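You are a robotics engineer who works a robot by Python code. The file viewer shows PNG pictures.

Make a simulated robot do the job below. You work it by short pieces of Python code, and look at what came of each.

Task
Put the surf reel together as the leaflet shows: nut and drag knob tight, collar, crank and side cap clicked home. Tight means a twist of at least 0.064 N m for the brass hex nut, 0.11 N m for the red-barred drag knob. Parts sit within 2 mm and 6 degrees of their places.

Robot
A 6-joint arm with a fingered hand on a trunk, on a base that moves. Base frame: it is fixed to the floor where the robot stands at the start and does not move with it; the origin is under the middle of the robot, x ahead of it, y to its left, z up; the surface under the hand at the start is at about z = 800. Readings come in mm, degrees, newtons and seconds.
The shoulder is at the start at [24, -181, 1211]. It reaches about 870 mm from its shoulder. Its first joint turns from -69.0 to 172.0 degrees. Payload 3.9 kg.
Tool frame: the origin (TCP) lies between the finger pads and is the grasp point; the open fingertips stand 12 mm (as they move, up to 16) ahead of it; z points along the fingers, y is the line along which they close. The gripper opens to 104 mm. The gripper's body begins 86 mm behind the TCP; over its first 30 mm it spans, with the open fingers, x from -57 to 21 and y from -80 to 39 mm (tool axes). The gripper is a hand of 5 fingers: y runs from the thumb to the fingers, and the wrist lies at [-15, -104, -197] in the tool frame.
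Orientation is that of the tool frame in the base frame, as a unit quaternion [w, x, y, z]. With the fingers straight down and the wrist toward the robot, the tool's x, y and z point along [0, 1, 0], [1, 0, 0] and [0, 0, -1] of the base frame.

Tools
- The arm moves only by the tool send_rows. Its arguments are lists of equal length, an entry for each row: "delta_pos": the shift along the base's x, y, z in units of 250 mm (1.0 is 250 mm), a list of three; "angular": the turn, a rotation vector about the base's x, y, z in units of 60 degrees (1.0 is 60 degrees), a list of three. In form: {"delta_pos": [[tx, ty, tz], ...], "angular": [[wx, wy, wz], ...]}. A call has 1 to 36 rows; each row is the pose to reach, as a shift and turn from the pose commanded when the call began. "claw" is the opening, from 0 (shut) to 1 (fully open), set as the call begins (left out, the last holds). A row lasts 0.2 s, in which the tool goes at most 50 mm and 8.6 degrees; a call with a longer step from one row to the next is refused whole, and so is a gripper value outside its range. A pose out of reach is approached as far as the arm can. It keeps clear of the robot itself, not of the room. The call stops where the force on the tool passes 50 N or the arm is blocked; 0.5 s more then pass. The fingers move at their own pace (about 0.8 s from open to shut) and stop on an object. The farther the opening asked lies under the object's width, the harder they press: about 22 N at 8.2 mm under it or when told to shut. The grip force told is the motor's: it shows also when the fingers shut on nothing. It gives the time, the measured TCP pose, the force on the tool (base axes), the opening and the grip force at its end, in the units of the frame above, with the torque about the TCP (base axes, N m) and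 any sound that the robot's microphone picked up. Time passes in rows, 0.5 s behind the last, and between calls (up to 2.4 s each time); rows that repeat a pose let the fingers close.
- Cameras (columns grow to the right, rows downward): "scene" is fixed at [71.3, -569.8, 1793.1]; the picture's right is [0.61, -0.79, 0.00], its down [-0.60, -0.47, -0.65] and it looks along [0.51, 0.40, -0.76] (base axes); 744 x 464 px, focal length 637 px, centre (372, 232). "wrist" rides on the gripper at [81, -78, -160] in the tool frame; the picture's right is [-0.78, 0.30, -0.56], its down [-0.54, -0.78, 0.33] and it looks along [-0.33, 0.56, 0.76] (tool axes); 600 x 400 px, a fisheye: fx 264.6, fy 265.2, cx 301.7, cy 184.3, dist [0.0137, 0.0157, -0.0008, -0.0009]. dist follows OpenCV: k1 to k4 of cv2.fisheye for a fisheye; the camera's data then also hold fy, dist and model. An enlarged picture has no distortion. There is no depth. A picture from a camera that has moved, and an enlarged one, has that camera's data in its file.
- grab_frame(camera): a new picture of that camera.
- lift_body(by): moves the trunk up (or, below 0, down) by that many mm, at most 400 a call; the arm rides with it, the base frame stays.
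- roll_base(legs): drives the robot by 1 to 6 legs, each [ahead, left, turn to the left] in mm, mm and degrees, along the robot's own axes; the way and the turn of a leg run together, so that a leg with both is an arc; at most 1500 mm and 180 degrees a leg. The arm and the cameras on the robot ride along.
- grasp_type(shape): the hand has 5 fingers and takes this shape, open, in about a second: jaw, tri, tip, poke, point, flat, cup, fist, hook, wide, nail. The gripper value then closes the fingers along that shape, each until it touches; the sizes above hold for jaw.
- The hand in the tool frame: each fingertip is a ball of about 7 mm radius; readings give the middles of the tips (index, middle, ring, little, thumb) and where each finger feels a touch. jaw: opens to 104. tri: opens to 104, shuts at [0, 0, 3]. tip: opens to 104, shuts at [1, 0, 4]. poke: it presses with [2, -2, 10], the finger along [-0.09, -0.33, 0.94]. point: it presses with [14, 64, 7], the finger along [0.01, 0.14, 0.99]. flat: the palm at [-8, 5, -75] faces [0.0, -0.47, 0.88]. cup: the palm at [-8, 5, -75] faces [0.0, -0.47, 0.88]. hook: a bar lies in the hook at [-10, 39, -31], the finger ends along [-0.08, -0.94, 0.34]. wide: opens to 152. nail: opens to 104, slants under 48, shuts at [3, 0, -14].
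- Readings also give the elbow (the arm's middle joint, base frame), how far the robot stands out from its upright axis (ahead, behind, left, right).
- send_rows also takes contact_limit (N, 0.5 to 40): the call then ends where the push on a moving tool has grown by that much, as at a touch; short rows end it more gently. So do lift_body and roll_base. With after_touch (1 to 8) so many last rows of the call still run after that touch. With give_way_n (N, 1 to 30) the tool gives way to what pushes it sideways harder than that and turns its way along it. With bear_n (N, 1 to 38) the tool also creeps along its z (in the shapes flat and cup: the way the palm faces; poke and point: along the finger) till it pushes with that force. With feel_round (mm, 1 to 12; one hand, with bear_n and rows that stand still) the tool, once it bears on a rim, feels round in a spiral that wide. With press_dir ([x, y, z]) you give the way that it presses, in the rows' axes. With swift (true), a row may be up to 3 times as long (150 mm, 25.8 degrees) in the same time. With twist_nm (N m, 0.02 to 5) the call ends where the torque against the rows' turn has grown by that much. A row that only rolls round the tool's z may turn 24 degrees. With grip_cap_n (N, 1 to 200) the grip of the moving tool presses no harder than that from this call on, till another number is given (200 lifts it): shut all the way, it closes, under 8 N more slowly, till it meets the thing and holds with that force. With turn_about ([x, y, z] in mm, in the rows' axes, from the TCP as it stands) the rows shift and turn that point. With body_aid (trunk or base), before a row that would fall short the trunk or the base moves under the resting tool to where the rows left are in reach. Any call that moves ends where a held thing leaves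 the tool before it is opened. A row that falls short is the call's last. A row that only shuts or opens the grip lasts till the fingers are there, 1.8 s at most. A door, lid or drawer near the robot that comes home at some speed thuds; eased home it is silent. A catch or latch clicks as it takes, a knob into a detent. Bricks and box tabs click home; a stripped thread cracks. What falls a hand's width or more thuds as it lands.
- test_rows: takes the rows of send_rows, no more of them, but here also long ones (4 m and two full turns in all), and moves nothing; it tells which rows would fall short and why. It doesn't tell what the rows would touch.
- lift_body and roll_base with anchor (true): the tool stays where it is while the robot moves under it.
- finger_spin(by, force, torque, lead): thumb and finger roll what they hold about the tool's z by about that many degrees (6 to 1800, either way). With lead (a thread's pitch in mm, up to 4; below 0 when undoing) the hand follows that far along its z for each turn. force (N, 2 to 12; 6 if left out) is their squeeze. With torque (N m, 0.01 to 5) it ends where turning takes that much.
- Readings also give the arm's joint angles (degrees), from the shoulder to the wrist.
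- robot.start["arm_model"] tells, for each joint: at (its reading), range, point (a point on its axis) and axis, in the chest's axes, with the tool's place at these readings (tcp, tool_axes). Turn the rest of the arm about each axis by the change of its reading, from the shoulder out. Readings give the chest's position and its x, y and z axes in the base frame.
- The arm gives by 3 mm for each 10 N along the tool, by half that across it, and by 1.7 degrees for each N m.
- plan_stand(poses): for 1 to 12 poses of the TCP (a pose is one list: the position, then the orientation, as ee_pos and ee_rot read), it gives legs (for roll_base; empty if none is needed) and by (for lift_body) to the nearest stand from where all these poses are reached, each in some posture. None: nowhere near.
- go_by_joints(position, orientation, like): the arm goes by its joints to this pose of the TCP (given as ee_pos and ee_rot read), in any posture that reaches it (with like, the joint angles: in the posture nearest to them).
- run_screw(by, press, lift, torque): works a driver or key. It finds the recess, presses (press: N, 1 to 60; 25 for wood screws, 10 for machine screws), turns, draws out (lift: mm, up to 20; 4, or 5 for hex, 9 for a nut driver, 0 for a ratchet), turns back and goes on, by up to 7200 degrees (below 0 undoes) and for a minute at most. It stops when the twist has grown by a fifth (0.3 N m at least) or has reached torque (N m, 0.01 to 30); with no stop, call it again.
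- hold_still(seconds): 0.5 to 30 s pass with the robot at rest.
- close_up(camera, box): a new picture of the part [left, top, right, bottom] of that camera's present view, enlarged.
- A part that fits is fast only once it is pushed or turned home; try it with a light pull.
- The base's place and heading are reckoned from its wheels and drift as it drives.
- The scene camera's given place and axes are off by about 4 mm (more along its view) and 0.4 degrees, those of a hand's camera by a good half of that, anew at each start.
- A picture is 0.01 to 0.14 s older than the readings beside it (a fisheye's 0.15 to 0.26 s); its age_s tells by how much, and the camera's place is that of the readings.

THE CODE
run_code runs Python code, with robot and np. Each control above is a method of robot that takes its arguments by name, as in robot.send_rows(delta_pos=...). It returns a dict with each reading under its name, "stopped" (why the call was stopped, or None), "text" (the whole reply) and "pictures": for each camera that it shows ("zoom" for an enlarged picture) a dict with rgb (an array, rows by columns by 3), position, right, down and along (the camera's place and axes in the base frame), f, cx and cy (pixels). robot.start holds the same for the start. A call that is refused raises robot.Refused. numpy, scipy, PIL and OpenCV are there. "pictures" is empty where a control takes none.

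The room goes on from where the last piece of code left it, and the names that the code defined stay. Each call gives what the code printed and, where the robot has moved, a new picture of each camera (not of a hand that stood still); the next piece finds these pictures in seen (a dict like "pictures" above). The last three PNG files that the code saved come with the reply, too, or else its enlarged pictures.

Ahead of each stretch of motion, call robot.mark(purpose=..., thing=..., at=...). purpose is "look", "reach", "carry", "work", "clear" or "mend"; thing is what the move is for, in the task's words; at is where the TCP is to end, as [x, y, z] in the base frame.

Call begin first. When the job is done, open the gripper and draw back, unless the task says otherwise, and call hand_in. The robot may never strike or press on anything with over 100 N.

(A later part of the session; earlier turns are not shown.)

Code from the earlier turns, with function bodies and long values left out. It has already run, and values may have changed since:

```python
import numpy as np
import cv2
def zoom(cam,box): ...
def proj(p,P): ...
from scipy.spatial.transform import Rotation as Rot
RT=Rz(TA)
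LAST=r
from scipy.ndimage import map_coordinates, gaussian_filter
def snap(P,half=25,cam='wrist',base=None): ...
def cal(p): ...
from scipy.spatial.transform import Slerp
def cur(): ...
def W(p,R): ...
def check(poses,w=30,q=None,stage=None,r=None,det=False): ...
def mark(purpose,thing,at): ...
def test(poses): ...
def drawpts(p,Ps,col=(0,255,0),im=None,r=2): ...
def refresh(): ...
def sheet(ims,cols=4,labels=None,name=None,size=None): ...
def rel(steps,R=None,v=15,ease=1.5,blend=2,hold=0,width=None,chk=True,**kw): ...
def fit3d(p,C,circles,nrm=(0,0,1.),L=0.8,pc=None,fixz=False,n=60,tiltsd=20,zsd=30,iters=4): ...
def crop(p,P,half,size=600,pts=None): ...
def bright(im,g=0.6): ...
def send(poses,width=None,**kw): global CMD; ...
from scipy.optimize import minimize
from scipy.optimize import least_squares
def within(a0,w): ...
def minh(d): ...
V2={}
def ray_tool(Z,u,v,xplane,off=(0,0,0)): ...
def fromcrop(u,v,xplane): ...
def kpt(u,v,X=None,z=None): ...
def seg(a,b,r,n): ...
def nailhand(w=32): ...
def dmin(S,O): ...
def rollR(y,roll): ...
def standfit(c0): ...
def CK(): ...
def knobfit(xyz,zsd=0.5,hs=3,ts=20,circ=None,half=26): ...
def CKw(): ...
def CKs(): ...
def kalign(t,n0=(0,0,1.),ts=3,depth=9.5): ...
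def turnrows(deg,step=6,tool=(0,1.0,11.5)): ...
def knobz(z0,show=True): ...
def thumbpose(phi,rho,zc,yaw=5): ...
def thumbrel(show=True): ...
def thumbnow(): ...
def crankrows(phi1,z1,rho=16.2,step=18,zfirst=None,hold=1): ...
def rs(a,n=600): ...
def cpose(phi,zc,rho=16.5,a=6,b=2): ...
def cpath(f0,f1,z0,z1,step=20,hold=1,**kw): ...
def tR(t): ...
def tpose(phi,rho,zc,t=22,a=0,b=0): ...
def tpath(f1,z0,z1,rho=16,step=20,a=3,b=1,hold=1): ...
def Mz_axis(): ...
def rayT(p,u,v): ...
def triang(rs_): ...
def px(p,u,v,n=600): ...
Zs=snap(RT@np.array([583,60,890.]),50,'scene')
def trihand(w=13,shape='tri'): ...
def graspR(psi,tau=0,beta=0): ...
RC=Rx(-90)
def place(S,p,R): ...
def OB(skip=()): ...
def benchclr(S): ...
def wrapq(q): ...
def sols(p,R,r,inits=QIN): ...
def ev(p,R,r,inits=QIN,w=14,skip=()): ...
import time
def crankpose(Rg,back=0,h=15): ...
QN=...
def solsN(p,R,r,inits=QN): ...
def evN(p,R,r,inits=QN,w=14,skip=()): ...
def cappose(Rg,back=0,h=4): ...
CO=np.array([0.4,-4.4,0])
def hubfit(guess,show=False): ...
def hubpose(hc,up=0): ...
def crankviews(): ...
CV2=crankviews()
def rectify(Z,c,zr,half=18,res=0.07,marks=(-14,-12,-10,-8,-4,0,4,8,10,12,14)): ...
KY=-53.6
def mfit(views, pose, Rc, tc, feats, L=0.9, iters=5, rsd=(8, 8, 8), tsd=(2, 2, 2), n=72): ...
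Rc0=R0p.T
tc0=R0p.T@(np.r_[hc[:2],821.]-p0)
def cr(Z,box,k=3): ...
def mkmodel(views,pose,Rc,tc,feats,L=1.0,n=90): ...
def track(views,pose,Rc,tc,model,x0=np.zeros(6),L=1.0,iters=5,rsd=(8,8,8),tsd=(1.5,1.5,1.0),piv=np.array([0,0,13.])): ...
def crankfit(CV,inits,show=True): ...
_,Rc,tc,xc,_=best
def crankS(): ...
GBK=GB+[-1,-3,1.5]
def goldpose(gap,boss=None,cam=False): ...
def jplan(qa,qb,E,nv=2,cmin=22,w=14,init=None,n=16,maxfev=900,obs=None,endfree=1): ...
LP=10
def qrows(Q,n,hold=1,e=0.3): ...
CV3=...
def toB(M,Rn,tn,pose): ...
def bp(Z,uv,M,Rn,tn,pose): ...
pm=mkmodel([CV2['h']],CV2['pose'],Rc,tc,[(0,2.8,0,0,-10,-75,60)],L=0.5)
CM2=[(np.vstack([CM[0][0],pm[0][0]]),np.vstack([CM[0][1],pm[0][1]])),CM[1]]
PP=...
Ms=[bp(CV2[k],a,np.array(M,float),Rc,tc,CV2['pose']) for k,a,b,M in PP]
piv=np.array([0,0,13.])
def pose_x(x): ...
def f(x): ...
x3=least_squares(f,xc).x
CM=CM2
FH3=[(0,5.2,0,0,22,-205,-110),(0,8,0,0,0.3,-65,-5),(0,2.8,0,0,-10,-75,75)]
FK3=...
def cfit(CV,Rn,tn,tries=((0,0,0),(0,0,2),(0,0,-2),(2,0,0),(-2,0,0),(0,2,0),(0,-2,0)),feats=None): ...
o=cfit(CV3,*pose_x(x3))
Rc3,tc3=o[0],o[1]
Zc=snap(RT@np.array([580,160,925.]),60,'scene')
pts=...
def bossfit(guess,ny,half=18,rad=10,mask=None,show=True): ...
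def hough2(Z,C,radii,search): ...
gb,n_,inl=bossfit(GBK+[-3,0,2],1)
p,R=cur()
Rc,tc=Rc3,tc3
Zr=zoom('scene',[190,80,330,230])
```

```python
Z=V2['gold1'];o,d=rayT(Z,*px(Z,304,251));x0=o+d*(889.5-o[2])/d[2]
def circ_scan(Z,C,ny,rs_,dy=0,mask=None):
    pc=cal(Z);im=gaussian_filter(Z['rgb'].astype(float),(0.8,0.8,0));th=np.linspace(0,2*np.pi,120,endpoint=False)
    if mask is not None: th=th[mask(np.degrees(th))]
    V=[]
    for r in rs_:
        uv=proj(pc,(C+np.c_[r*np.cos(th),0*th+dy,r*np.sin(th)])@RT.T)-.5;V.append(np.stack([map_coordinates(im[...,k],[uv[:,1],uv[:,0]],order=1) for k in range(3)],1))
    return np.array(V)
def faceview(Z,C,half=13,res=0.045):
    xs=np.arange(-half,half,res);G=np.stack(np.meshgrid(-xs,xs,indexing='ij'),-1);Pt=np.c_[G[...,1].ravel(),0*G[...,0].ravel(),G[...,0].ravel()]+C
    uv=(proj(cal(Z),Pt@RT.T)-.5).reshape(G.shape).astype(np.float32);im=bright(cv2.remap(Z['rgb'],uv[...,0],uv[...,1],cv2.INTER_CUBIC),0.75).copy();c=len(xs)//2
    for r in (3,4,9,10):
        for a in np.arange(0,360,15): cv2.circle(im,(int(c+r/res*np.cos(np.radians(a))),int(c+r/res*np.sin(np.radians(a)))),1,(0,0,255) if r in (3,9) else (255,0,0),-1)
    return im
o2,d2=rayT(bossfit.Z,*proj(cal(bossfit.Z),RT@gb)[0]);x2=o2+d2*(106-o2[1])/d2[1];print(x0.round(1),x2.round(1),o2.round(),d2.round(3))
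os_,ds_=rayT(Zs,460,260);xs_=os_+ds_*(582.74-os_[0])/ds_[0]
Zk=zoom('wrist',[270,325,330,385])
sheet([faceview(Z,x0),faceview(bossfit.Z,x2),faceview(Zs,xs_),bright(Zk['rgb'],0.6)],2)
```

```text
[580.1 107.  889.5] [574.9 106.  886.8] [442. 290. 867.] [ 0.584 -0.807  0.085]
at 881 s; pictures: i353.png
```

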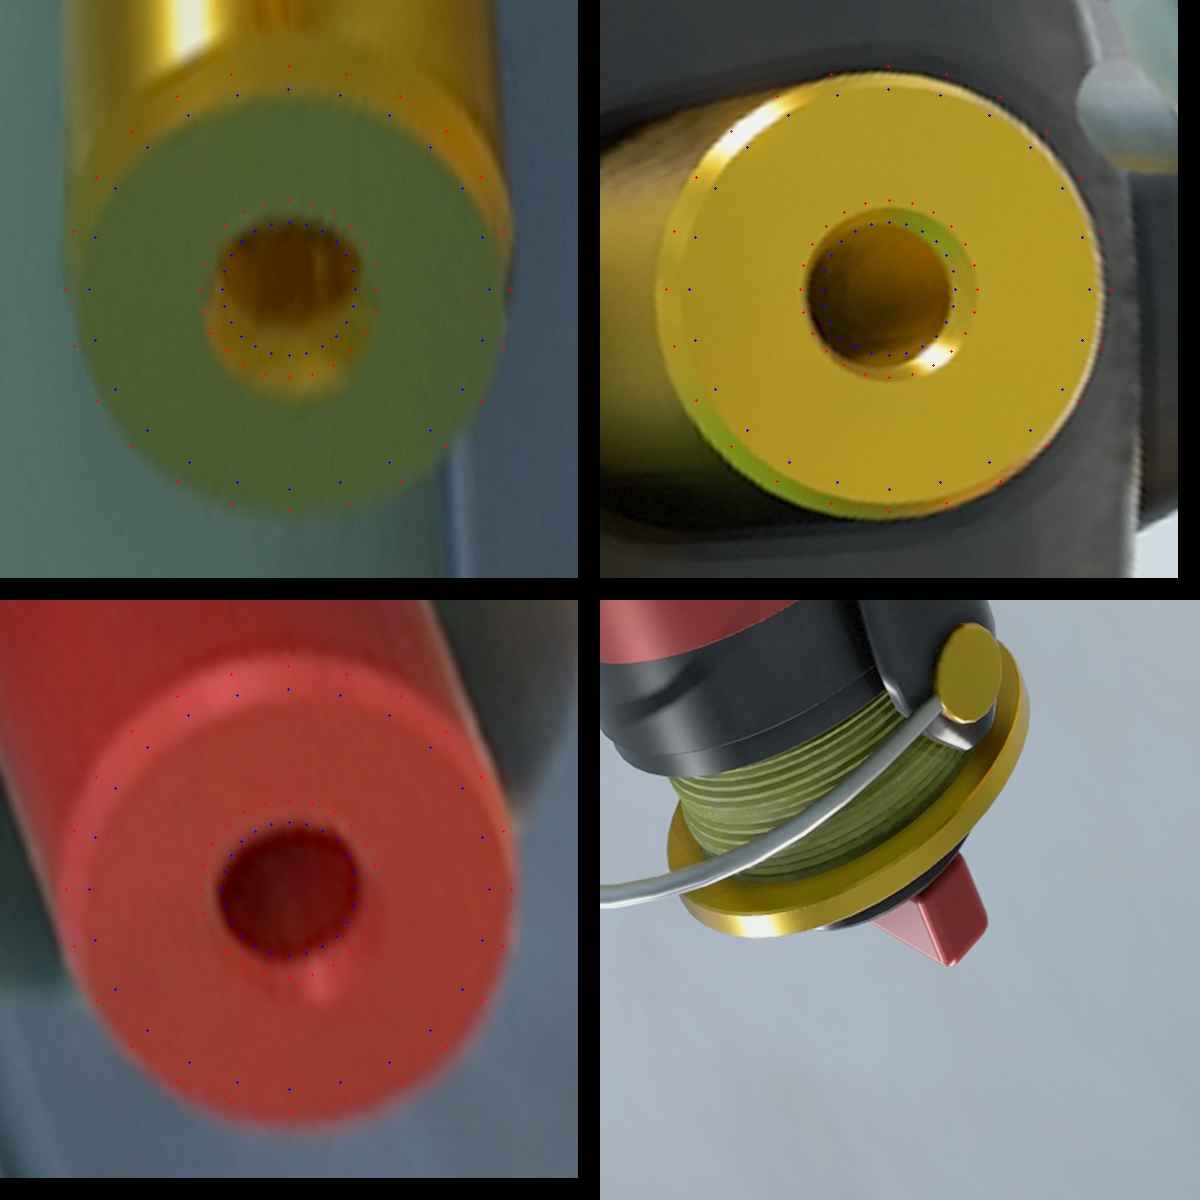

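```python
p,R=cur();GBT=x2-R@CO;print('boss true',GBT.round(1))
def about(pose0,pose1,tpt,n,e=0.35):
    a=pose0[0]+pose0[1]@tpt;b=pose1[0]+pose1[1]@tpt;sl=Slerp([0,1],Rot.from_matrix([pose0[1],pose1[1]]))
    t=np.linspace(0,1,n*20+1);vel=np.sin(np.pi/2*np.minimum(1,np.minimum(t,1-t)/e));u=np.cumsum(vel);u=(u/u[-1])[20::20]
    return [(a+(b-a)*s-sl(s).as_matrix()@tpt,sl(s).as_matrix()) for s in u]
tip=tc-CO+Rc@[0,0,-LP]
ps=about((p,R),goldpose(9,GBT),tip,9);ps+=[ps[-1]]
print(test(ps),check(ps,w=14),[dmin(place(crankS(),*x),np.vstack([OB()[k] for k in ('rotor','spool')]))[0] for x in ps[::3]])
r=send(ps)
CV4=crankviews();o=cfit(CV4,Rc,tc)
sheet(o[4],2)
```

```text
boss true [578.6 106.3 884.4]
check: rows 10 margin 7 clearance 37 ('rod', 50) step 4 q [ 18.   0.   0.  64. -47. -99. -31.]
every row is in reach (np.float64(7.3633717932220915), np.float64(37.15289493143948), np.float64(3.9052000545416092)) [np.float64(30.9), np.float64(32.7), np.float64(34.2), np.float64(33.2)]
t 883.1 stop: None | T [579.2 141.  891.2] yaw 24.1 tilt [  9.3 -55.9] F [ 0.2 -0.2 -2. ] M [-0.04, -0.01, 0.02] w 1.5 g 16.2 idx [10.  10.1  4.9] thb [ 5.3 -4.5  1.5]
    touch : [[7.3, 9.0, 4.8], [-5.7, 5.6, 5.0], None, None, [3.3, 0.0, 3.1]]
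    joints allow a turn about the tool's z of : [90.0, -60.0]
    meas-CMD [-1.1 -4.6 -0. ] meas-target [ 3.3 -0.7 -0.6]
inl [0.97, 0.97] world err rotvec [-1.1 -6.2 -4.7] neck in tool [0.2 8.  6. ]
inl [0.97, 0.96] world err rotvec [-1.2 -6.2 -4.6] neck in tool [0.3 8.  6. ]
inl [0.97, 0.91] world err rotvec [-0.9 -5.8 -4.4] neck in tool [0.6 7.6 5.3]
at 883 s; pictures: scene, wrist, i354.png
```

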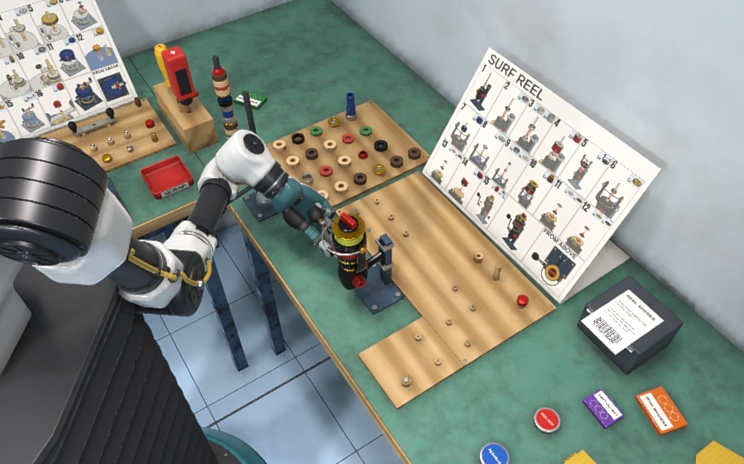

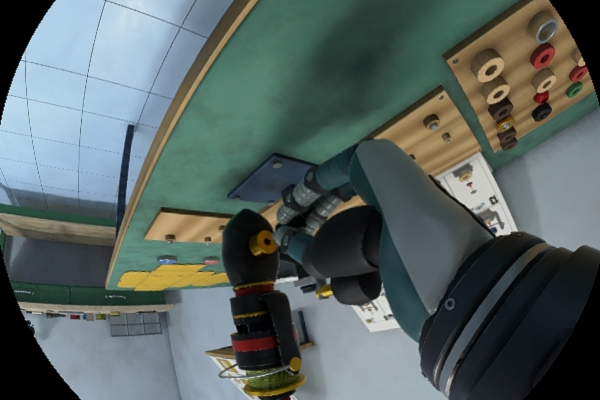

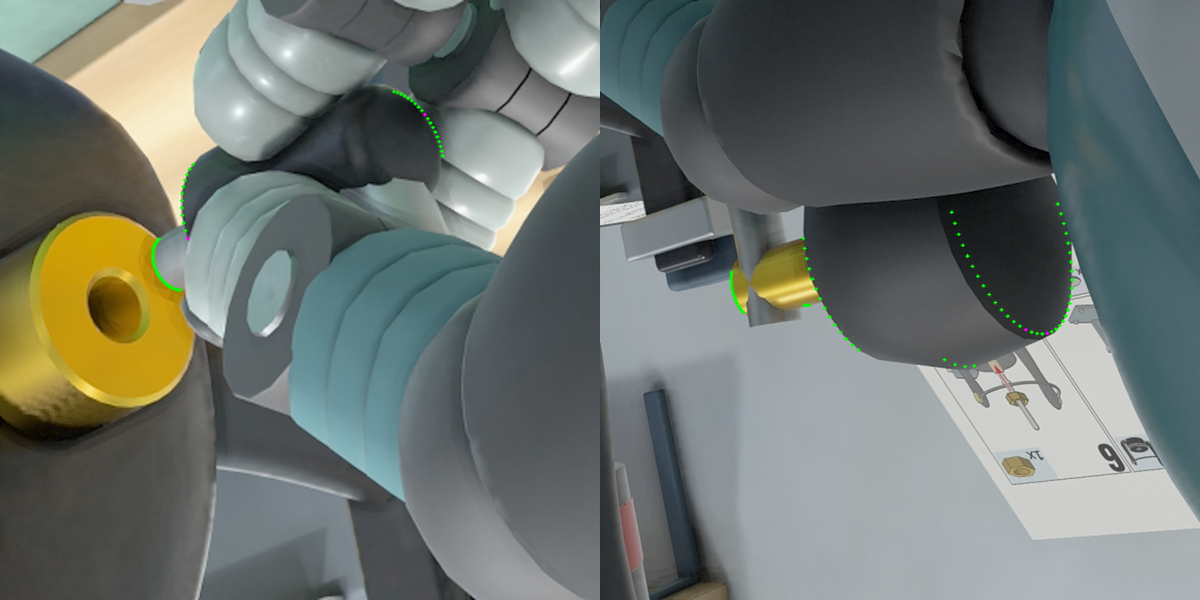

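```python
FK3=[(1,12.8,0,KY,66.5,5,185),(1,11.8,0,KY,46.6,-10,62),(1,14.4,0,KY,56.5,68,92),(1,3.9,0,KY,27,-30,50),(1,3.9,0,KY,35.5,80,95)]
FH3=[(0,5.2,0,0,22,-205,-110),(0,8,0,0,0.5,-65,-15),(0,2.8,0,0,-10,-75,75)]
def featpts(CV,Rn,tn,feats,n=90):
    p,R=CV['pose'];out=[]
    for vi,k in enumerate('hk'):
        pc=cal(CV[k]);cam=Rn.T@(R.T@(RT.T@np.array(pc['position'])-p)-tn);M=[];Tn=[]
        for v,rad,cx,cy,z,lo,hi in feats:
            if v!=vi: continue
            a0=np.degrees(np.arctan2(cam[1]-cy,cam[0]-cx));th=np.radians(a0+np.linspace(lo,hi,max(4,int(n*(hi-lo)/360))))
            M.append(np.c_[cx+rad*np.cos(th),cy+rad*np.sin(th),np.full(len(th),z)]);Tn.append(np.c_[-np.sin(th),np.cos(th),0*th])
        out.append((pc,np.vstack(M),np.vstack(Tn)))
    return out
def cfit2(CV,Rn,tn,neck=None,show=True,ntry=14,seed=0):
    rng=np.random.default_rng(seed);FP=featpts(CV,Rn,tn,FH3+FK3);GR={}
    for s in (5,2.5,1.2):
        GR[s]=[]
        for k in 'hk':
            im=gaussian_filter(CV[k]['rgb'].astype(float)**0.6*9,(s,s,0));GR[s].append((np.gradient(im,axis=1)*s,np.gradient(im,axis=0)*s))
    def ps_(x): R2=Rn@Rot.from_rotvec(np.radians(x[3:])).as_matrix();return R2,tn+Rn@(piv+x[:3])-R2@piv
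    def sc(x,s):
        R2,t2=ps_(x);tot=0
        for (pc,M,Tn),(gx,gy) in zip(FP,GR[s]):
            uv=proj(pc,toB(M,R2,t2,CV['pose']));t=proj(pc,toB(M+0.01*Tn,R2,t2,CV['pose']))-uv;t/=np.linalg.norm(t,axis=1)[:,None];c=[uv[:,1]-.5,uv[:,0]-.5]
            g=np.sqrt(sum((map_coordinates(gx[...,j],c,order=1)*t[:,1]-map_coordinates(gy[...,j],c,order=1)*t[:,0])**2 for j in range(3)));tot+=np.log1p(g/1.5).sum()
        nk=t2+R2@piv-CO
        return -tot+(0 if neck is None else 0.5*(((nk-neck)/1.2)**2).sum())
    out=[]
    for i in range(ntry):
        x=np.zeros(6) if i==0 else rng.normal(size=6)*[0.5,0.5,0.5,1.5,2,2.5]
        for s in (5,2.5,1.2): x=minimize(sc,x,args=(s,),method='Nelder-Mead',options=dict(initial_simplex=np.vstack([x]+[x+np.eye(6)[j]*(0.12 if j<3 else 0.25)*s for j in range(6)]),maxfev=170)).x
        out.append((sc(x,1.2),x))
    out.sort(key=lambda o:o[0])
    for s,x in out[:3]:
        R2,t2=ps_(x);print('score %.0f'%-s,'world err',Rot.from_matrix(CV['pose'][1]@R2@RC.T).as_rotvec(degrees=True).round(1),'neck',(t2+R2@piv-CO).round(1))
    R2,t2=ps_(out[0][1]);cfit2.ims=[bright(drawpts(CV[k],toB(M,R2,t2,CV['pose']),r=1.1),0.7) for k,(pc,M,Tn) in zip('hk',FP)]
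    if show: sheet(cfit2.ims,2)
    return R2,t2
print(LAST['fingertips'],LAST['touch'])
t0=time.time();Rc4,tc4=cfit2(CV4,Rc,tc,neck=np.array([1.2,5.8,3.8]),ntry=8);print(time.time()-t0)
```

```text
[[10.0, 10.1, 4.9], [-8.9, 7.3, 3.9], [-26.0, -3.7, -64.8], [-36.1, -4.4, -71.6], [5.3, -4.5, 1.5]] [[7.3, 9.0, 4.8], [-5.7, 5.6, 5.0], None, None, [3.3, 0.0, 3.1]]
score 467 world err [-1.  -4.5 -2.1] neck [1.2 7.4 5. ]
score 467 world err [-1.  -4.5 -2.1] neck [1.2 7.4 5. ]
score 467 world err [-1.  -4.5 -2.1] neck [1.2 7.4 5. ]
1.5989584922790527
at 883 s; pictures: i355.png
```

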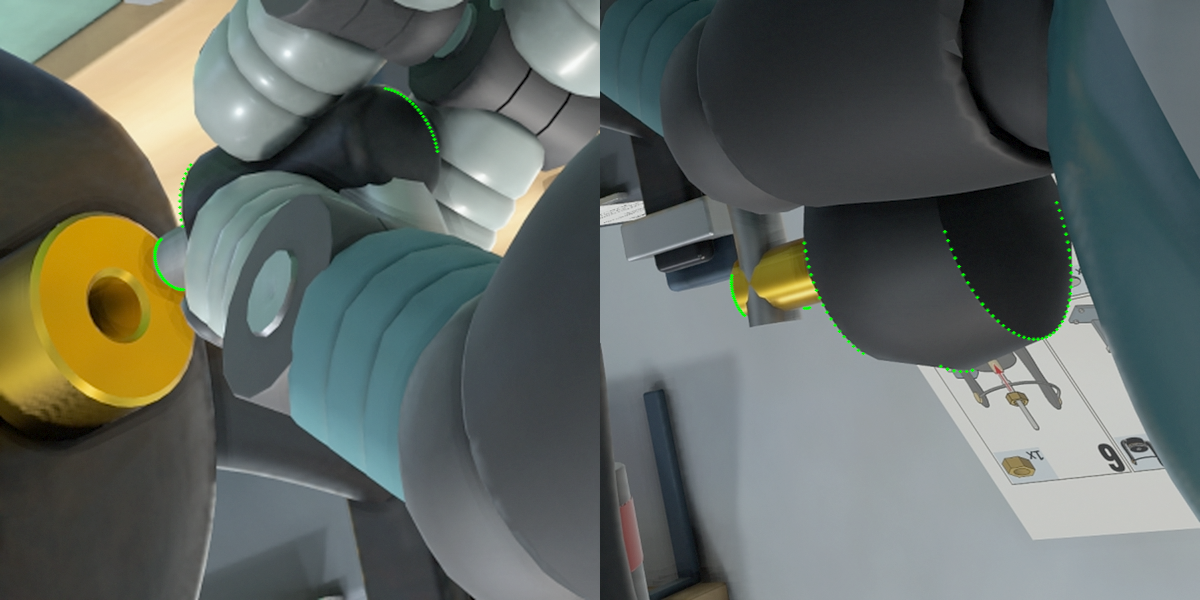

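```python
def bossfit2(guess,ny=1,masks=(None,None,None),depth=None,dsd=1.5,radii=(9.6,3.9,3.15),half=18):
    base=refresh();Z=snap(RT@guess,half,base=base);pc=cal(Z);th0=np.linspace(0,2*np.pi,100,endpoint=False);M=[];Tn=[]
    for r,dy,m in zip(radii,(0,0,-0.75*ny),masks):
        th=th0 if m is None else th0[m(np.degrees(th0))]
        if r<5: th=th[::2]
        M.append(np.c_[r*np.cos(th),0*th+dy,r*np.sin(th)]);Tn.append(np.c_[-np.sin(th),0*th,np.cos(th)])
    M=np.vstack(M);Tn=np.vstack(Tn);C=hough2(Z,guess,radii[:2],5);GR={}
    for s in (3,1.2):
        im=gaussian_filter(Z['rgb'].astype(float)**0.6*9,(s,s,0));GR[s]=(np.gradient(im,axis=1)*s,np.gradient(im,axis=0)*s)
    d=C-RT.T@np.array(pc['position']);d/=abs(d[1])
    def cc(x): return C+[x[0],0,x[1]]+d*x[2]
    def sc(x,s):
        uv=proj(pc,(M+cc(x))@RT.T);t=proj(pc,(M+0.01*Tn+cc(x))@RT.T)-uv;t/=np.linalg.norm(t,axis=1)[:,None];c=[uv[:,1]-.5,uv[:,0]-.5];gx,gy=GR[s]
        g=np.sqrt(sum((map_coordinates(gx[...,j],c,order=1)*t[:,1]-map_coordinates(gy[...,j],c,order=1)*t[:,0])**2 for j in range(3)))
        return -np.log1p(g/1.5).sum()+(0 if depth is None else 0.5*((cc(x)[1]-depth)/dsd)**2*4)
    x=np.zeros(3)
    for s in (3,1.2): x=minimize(sc,x,args=(s,),method='Nelder-Mead',options=dict(initial_simplex=np.vstack([x,x+[.1*s,0,0],x+[0,.1*s,0],x+[0,0,.8*s]]),maxfev=200)).x
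    bossfit2.im=bright(drawpts(Z,(M+cc(x))@RT.T,r=1),0.7);bossfit2.Z=Z;bossfit2.d=d;return cc(x)
p,R=cur();g0=GBT+R@CO;print('expected',g0.round(1))
gb=bossfit2(g0+[2,0,0],masks=(lambda a:~within(40,45)(a),None,within(20,80)));p,R=cur()
tipc=p+R@(tc4+Rc4@[0,0,-LP]);print('boss',gb.round(2),'tip',tipc.round(2),'boss-tip',(gb-tipc).round(2),'ray',bossfit2.d.round(2))
sheet([bossfit2.im,faceview(bossfit2.Z,gb)],2)
```

```text
expected [576.2 105.4 888. ]
boss [575.83 104.47 888.05] tip [576.29 114.01 886.81] boss-tip [-0.46 -9.54  1.24] ray [ 0.78 -1.   -0.33]
at 883 s; pictures: i356.png
```

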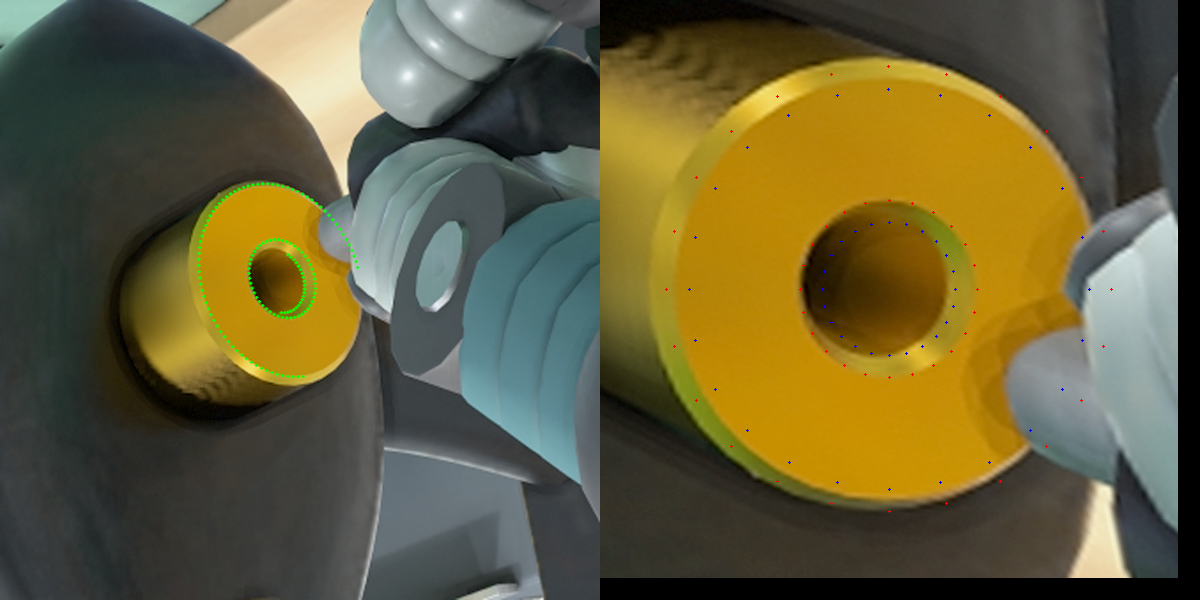

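```python
Rc,tc=Rc4,tc4;GBT=gb-R@CO;tip=tc-CO+Rc@[0,0,-LP]
ps=about((p,R),goldpose(3,GBT),tip,4);ps+=[ps[-1]]
print(test(ps))
r=send(ps)
def crankstate(show=True):
    global Rc,tc,gb,CVn,tipc,werr
    CVn=crankviews();T_=LAST['touch'];nk=None
    if T_[0] and T_[1] and T_[4]:
        F_=np.array(LAST['fingertips'])[[0,1,4]];nk=np.r_[least_squares(lambda c:np.linalg.norm(F_[:,:2]-c,axis=1)-11.3,[1,5.]).x,4.5];print('neck by fingers',nk.round(1))
    Rc,tc=cfit2(CVn,Rc,tc,neck=nk if nk is not None else tc+Rc@piv-CO,ntry=6,show=False);p,R=cur()
    gb=bossfit2(GBT+R@CO,masks=(lambda a:~within(-5,60)(a),within(170,100),within(110,40)),depth=(GBT+R@CO)[1]);p,R=cur()
    tipc=p+R@(tc+Rc@[0,0,-LP]);werr=Rot.from_matrix(R@Rc@RC.T).as_rotvec(degrees=True)
    print('boss',gb.round(2),'tip',tipc.round(2),'boss-tip',(gb-tipc).round(2),'ray',bossfit2.d.round(2))
    if show: sheet(cfit2.ims+[bossfit2.im,faceview(bossfit2.Z,gb)],2)
crankstate()
```

```text
every row is in reach
t 884.3 stop: None | T [576.3 134.2 892.1] yaw 31.5 tilt [ 10.6 -55.3] F [ 0.3  0.2 -0.3] M [-0.04, 0.03, 0.02] w 1.5 g 15.5 idx [10.  10.1  4.9] thb [ 3.8 -4.3  2.4]
    touch : [[7.0, 8.4, 4.5], [-4.5, 5.8, 5.9], None, None, [2.5, 0.3, 2.7]]
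    joints allow a turn about the tool's z of : [110.0, -60.0]
    meas-CMD [-3.2 -4.7 -1. ] meas-target [ 0.8 -0.5 -0.4]
neck by fingers [0.9 5.8 4.5]
score 467 world err [-0.2  0.5  0.1] neck [1.5 7.3 4.8]
score 467 world err [-0.2  0.5  0.1] neck [1.5 7.3 4.8]
score 467 world err [-0.2  0.5  0.1] neck [1.5 7.3 4.8]
boss [578.07 102.57 888.16] tip [577.04 107.7  888.22] boss-tip [ 1.03 -5.13 -0.07] ray [ 0.84 -1.   -0.44]
at 884 s; pictures: scene, wrist, i357.png
```

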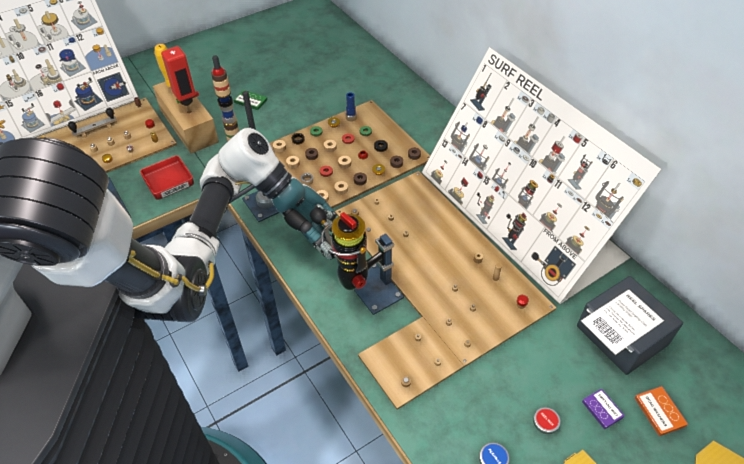

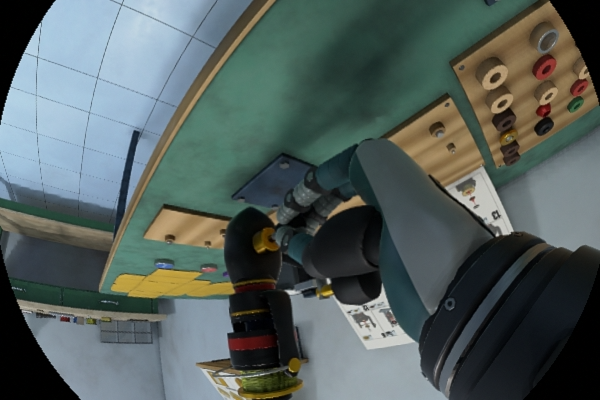

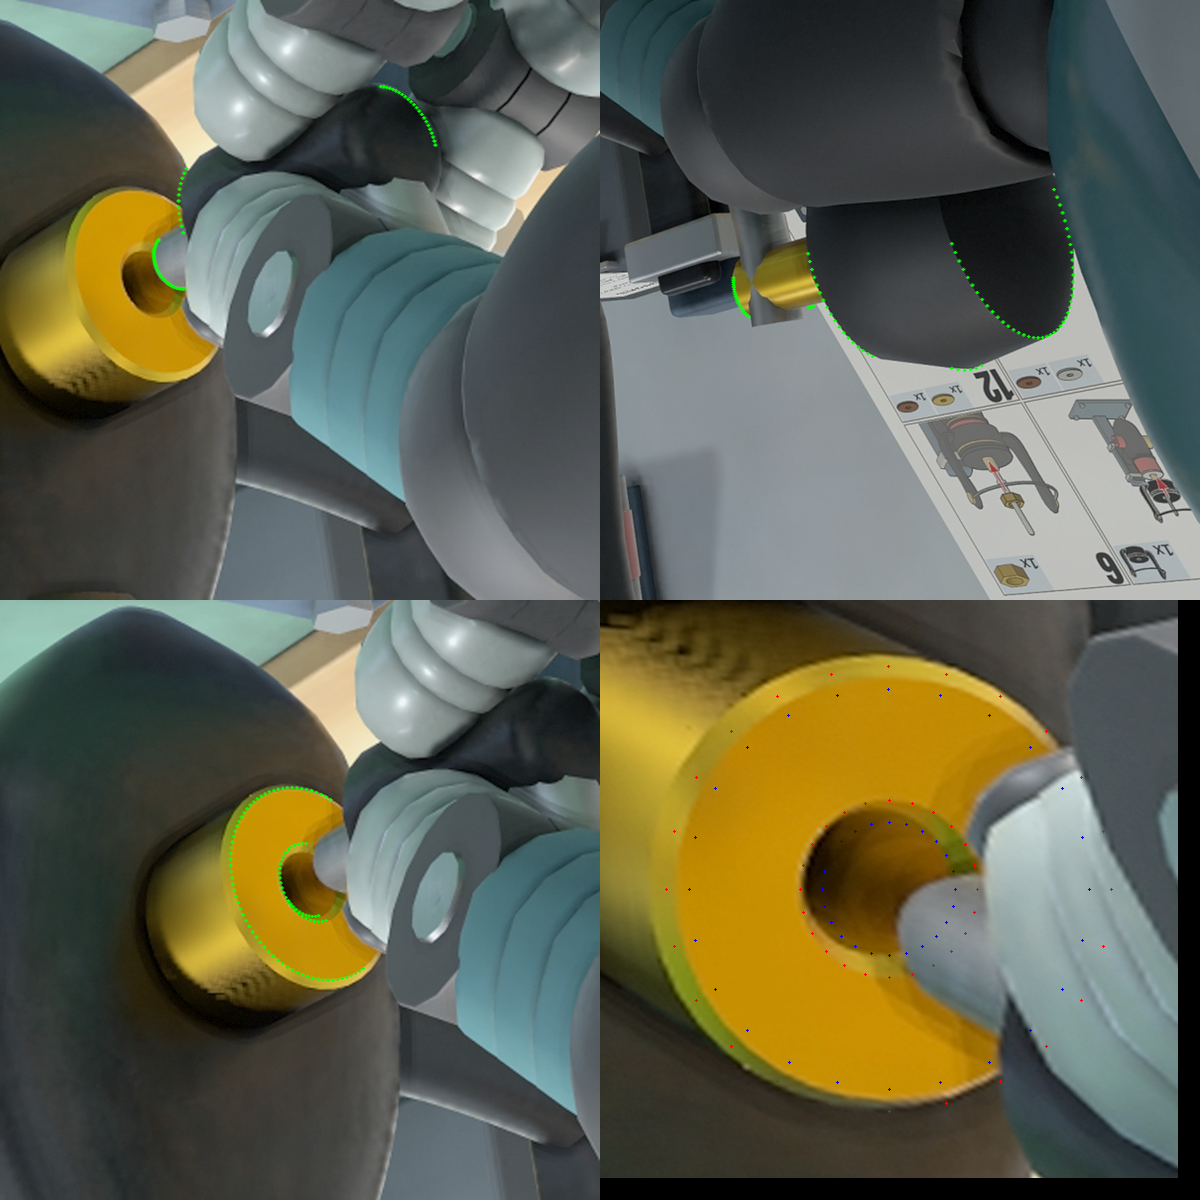

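```python
mark('work','crank',cur()[0]+[0,-14,0])
pa=cur()[0]
r=rel([[0.2,-10.5,0.3]],v=1.6,hold=1,contact_limit=4)
print('moved',cur()[0]-pa)
CVn=crankviews();sheet([bright(CVn['h']['rgb'],0.7),bright(CVn['k']['rgb'],0.7)],2)
```

```text
t 886.8 stop: stopped in row 10: the force on the tool changed by as much as was asked; the commanded pose now lies on the row's line, as far along as the tool got | T [576.  127.7 892.3] yaw 31.5 tilt [ 10.5 -55.4] F [ 0.1  1.1 -0.1] M [0.02, 0.02, 0.0] w 1.7 g 15.9 idx [10.  10.1  4.9] thb [ 3.8 -4.3  2.4]
    touch : [[6.8, 10.0, 5.0], [-5.0, 5.7, 5.6], None, None, [2.3, -0.6, 3.0]]
    joints allow a turn about the tool's z of : [110.0, -40.0]
    stopped in row 10 : the force on the tool changed by as much as was asked; the commanded pose now lies on the row's line, as far along as the tool got
moved [-0.60210386 -7.1334022  -0.12289561]
at 887 s; pictures: scene, wrist, i358.png
```

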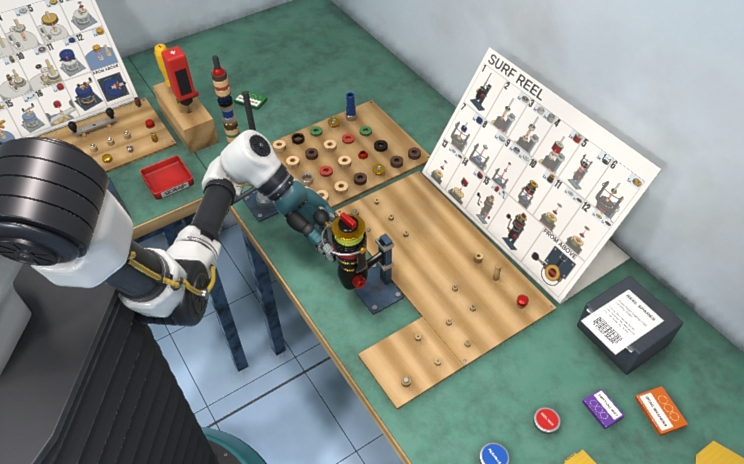

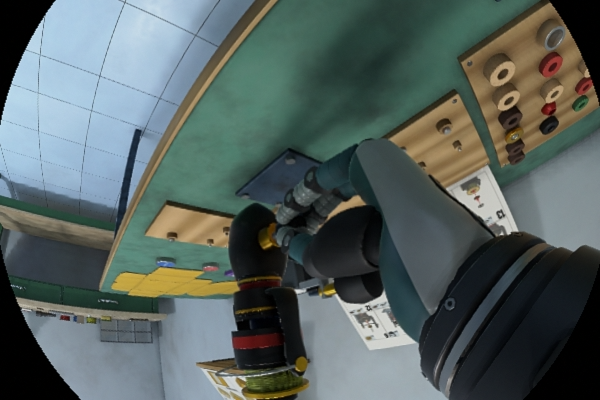

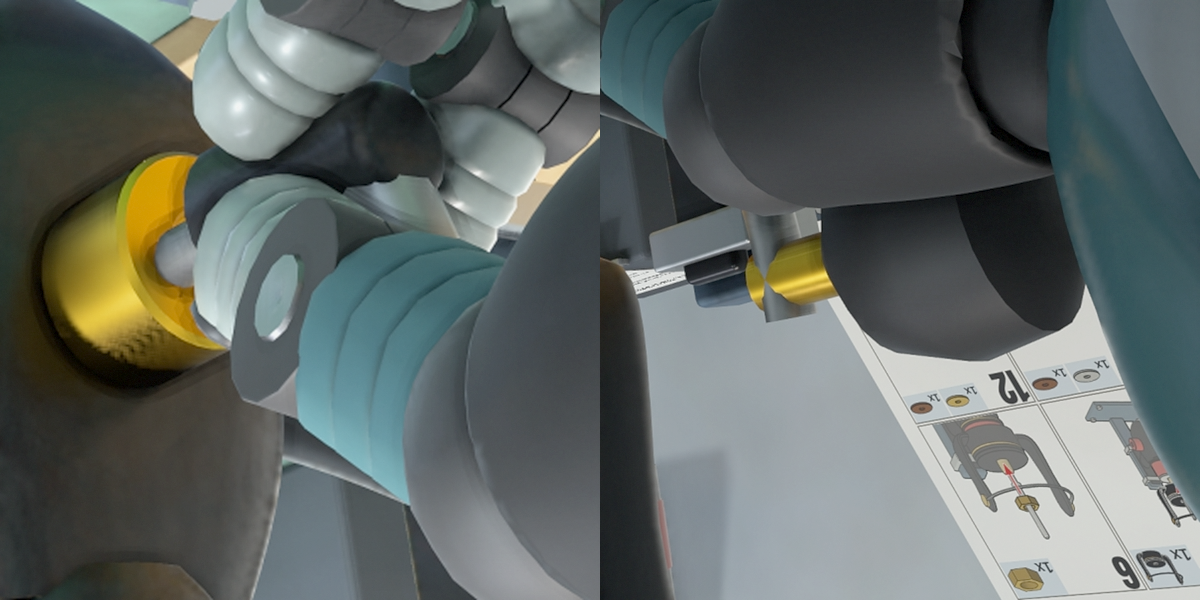

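```python
def bossonly(show=True):
    global gb
    p,R=cur();gb=bossfit2(GBT+R@CO+[1.5,-1.5,0],masks=(lambda a:within(200,95)(a),within(200,45),within(150,1.9)),depth=(GBT+R@CO)[1]-1.2,half=14)
    return gb
CVn=crankviews();Rc,tc=cfit2(CVn,Rc,tc,neck=np.array([0.9,5.8,4.0]),ntry=6,show=False)
p,R=cur();tipc=p+R@(tc+Rc@[0,0,-LP]);bossonly();print((gb-tipc).round(2),bossfit2.d.round(2))
sheet([bright(crop(bossfit2.Z,RT@gb,12,700),0.7),cv2.resize(faceview(bossfit2.Z,gb),(700,700))],2)
sheet([bossfit2.im]+cfit2.ims,3)
```

```text
score 460 world err [-0.2  2.3 -0.9] neck [1.  8.  5.2]
score 460 world err [-0.2  2.3 -0.9] neck [1.  7.9 5.2]
score 460 world err [-0.2  2.3 -0.9] neck [1.  7.9 5.2]
[ 3.27  4.68 -0.5 ] [ 0.91 -1.   -0.48]
at 887 s; pictures: i359.png, i360.png
```

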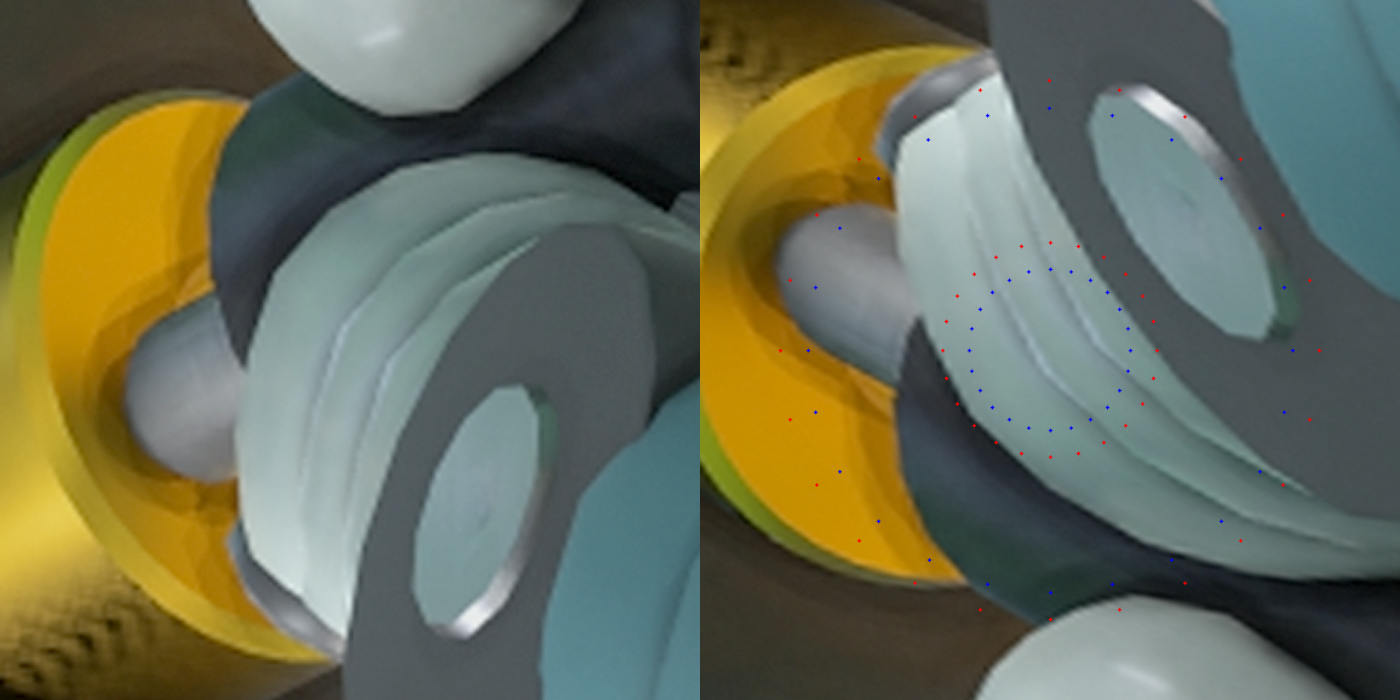

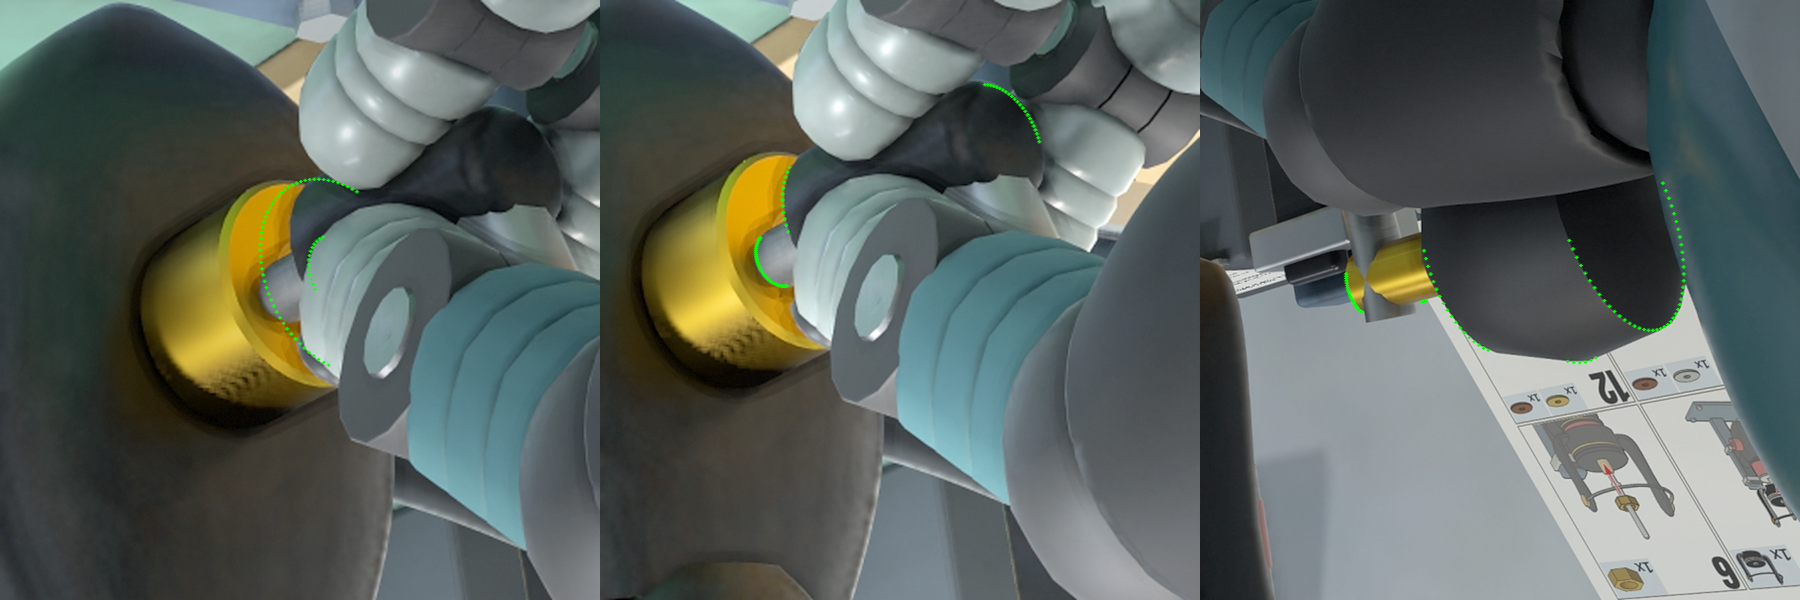

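```python
def facefit(Z,C,arcs,search=5):
    pc=cal(Z);im=gaussian_filter(Z['rgb'].astype(float)**0.6*9,(1.3,1.3,0));gx,gy=np.gradient(im,axis=1),np.gradient(im,axis=0);M=[];Tn=[]
    for r,dy,lo,hi in arcs:
        th=np.radians(np.arange(lo,hi,4));M.append(np.c_[r*np.cos(th),0*th+dy,r*np.sin(th)]);Tn.append(np.c_[-np.sin(th),0*th,np.cos(th)])
    M=np.vstack(M);Tn=np.vstack(Tn)
    def sc(x):
        c_=C+[x[0],0,x[1]];uv=proj(pc,(M+c_)@RT.T);t=proj(pc,(M+0.01*Tn+c_)@RT.T)-uv;t/=np.linalg.norm(t,axis=1)[:,None];c=[uv[:,1]-.5,uv[:,0]-.5]
        return -np.log1p(np.sqrt(sum((map_coordinates(gx[...,j],c,order=1)*t[:,1]-map_coordinates(gy[...,j],c,order=1)*t[:,0])**2 for j in range(3)))).sum()
    g=np.arange(-search,search+.01,0.2);x=min(([a,b] for a in g for b in g),key=sc);x=minimize(sc,x,method='Nelder-Mead',options=dict(initial_simplex=np.array([x,np.add(x,[.1,0]),np.add(x,[0,.1])]))).x
    facefit.im=bright(drawpts(Z,(M+C+[x[0],0,x[1]])@RT.T,r=1),0.7);return C+[x[0],0,x[1]]
Zh=CVn['h'];p,R=CVn['pose'];tipc=p+R@(tc+Rc@[0,0,-LP])
gb=facefit(Zh,tipc,[(9.6,0,95,265),(10.1,-0.5,110,250)]);print('boss-tip',(gb-tipc).round(2))
print(minh([1,0]))
sheet([facefit.im,faceview(Zh,gb)],2)
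```

```text
boss-tip [ 3.14  0.   -1.75]
(0, array([  8.9, -14.4,   0.9,   5.1,   0.5,   0.1]))
at 887 s; pictures: i361.png
```

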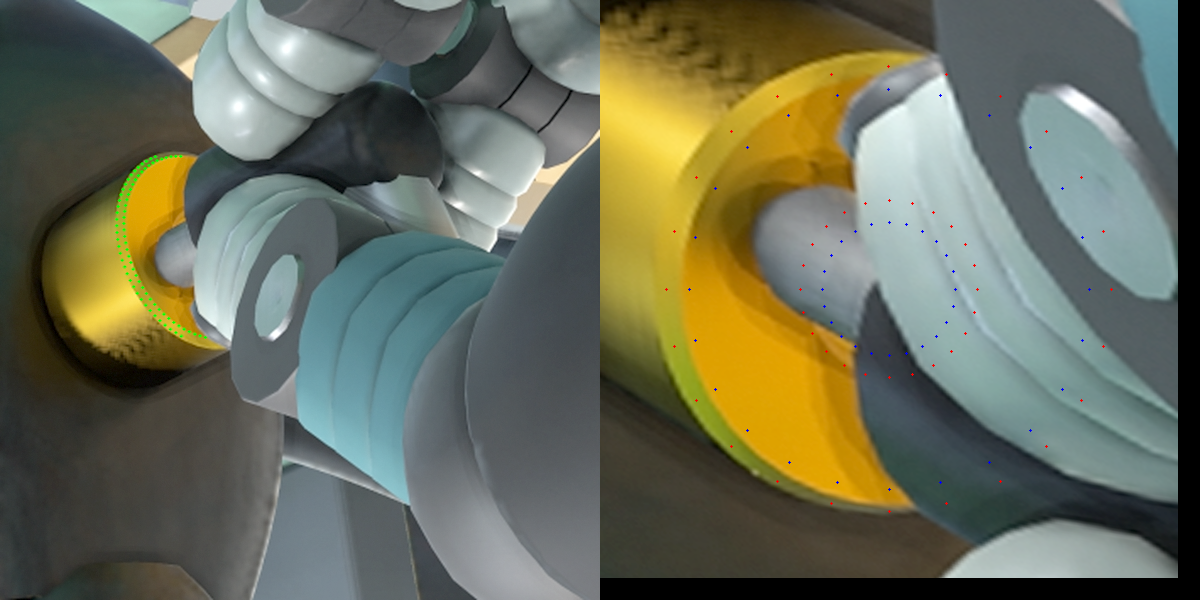

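```python
p,R=cur();GBT=gb-R@CO;pa=p.copy();tipa=tipc.copy()
ps=[W(p+[1.0,0.6,-0.55],R),W(p+[2.2,0.6,-1.2],R),W(p+[3.2,0.3,-1.75],R)];ps+=[ps[-1]]
r=send(ps)
def pinstate(show=True):
    global CVn,Rc,tc,gb,tipc
    CVn=crankviews();Rc,tc=cfit2(CVn,Rc,tc,neck=np.array([0.9,5.8,4.0]),ntry=4,show=False)
    p,R=CVn['pose'];tipc=p+R@(tc+Rc@[0,0,-LP]);gb=facefit(CVn['h'],tipc,[(9.6,0,95,265),(10.1,-0.5,110,250)]);print('boss-tip in tip plane',(gb-tipc).round(2),'moved',(p-pa).round(1))
    if show: sheet([facefit.im,faceview(CVn['h'],gb)]+cfit2.ims,2)
pinstate()
```

```text
t 887.6 stop: None | T [580.4 127.1 891.3] yaw 31.3 tilt [ 10.5 -55.4] F [-0.4  2.7 -0.1] M [0.0, 0.01, -0.02] w 1.9 g 16.1 idx [10.  10.1  4.9] thb [ 3.8 -4.3  2.4]
    touch : [[7.5, 9.4, 5.1], [-4.7, 5.8, 4.7], None, None, [2.1, 0.1, 2.7]]
    joints allow a turn about the tool's z of : [110.0, -60.0]
    meas-CMD [ 1.1 -0.9  0.8] meas-target [ 0.7 -0.4 -0.2]
score 454 world err [-0.4  2.2 -1.2] neck [0.8 8.1 5.4]
score 454 world err [-0.4  2.2 -1.2] neck [0.8 8.1 5.4]
score 454 world err [-0.3  2.2 -1.3] neck [0.8 8.1 5.5]
boss-tip in tip plane [ 0.84  0.   -0.43] moved [ 1.2 -0.1 -1.9]
at 888 s; pictures: scene, wrist, i362.png
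```

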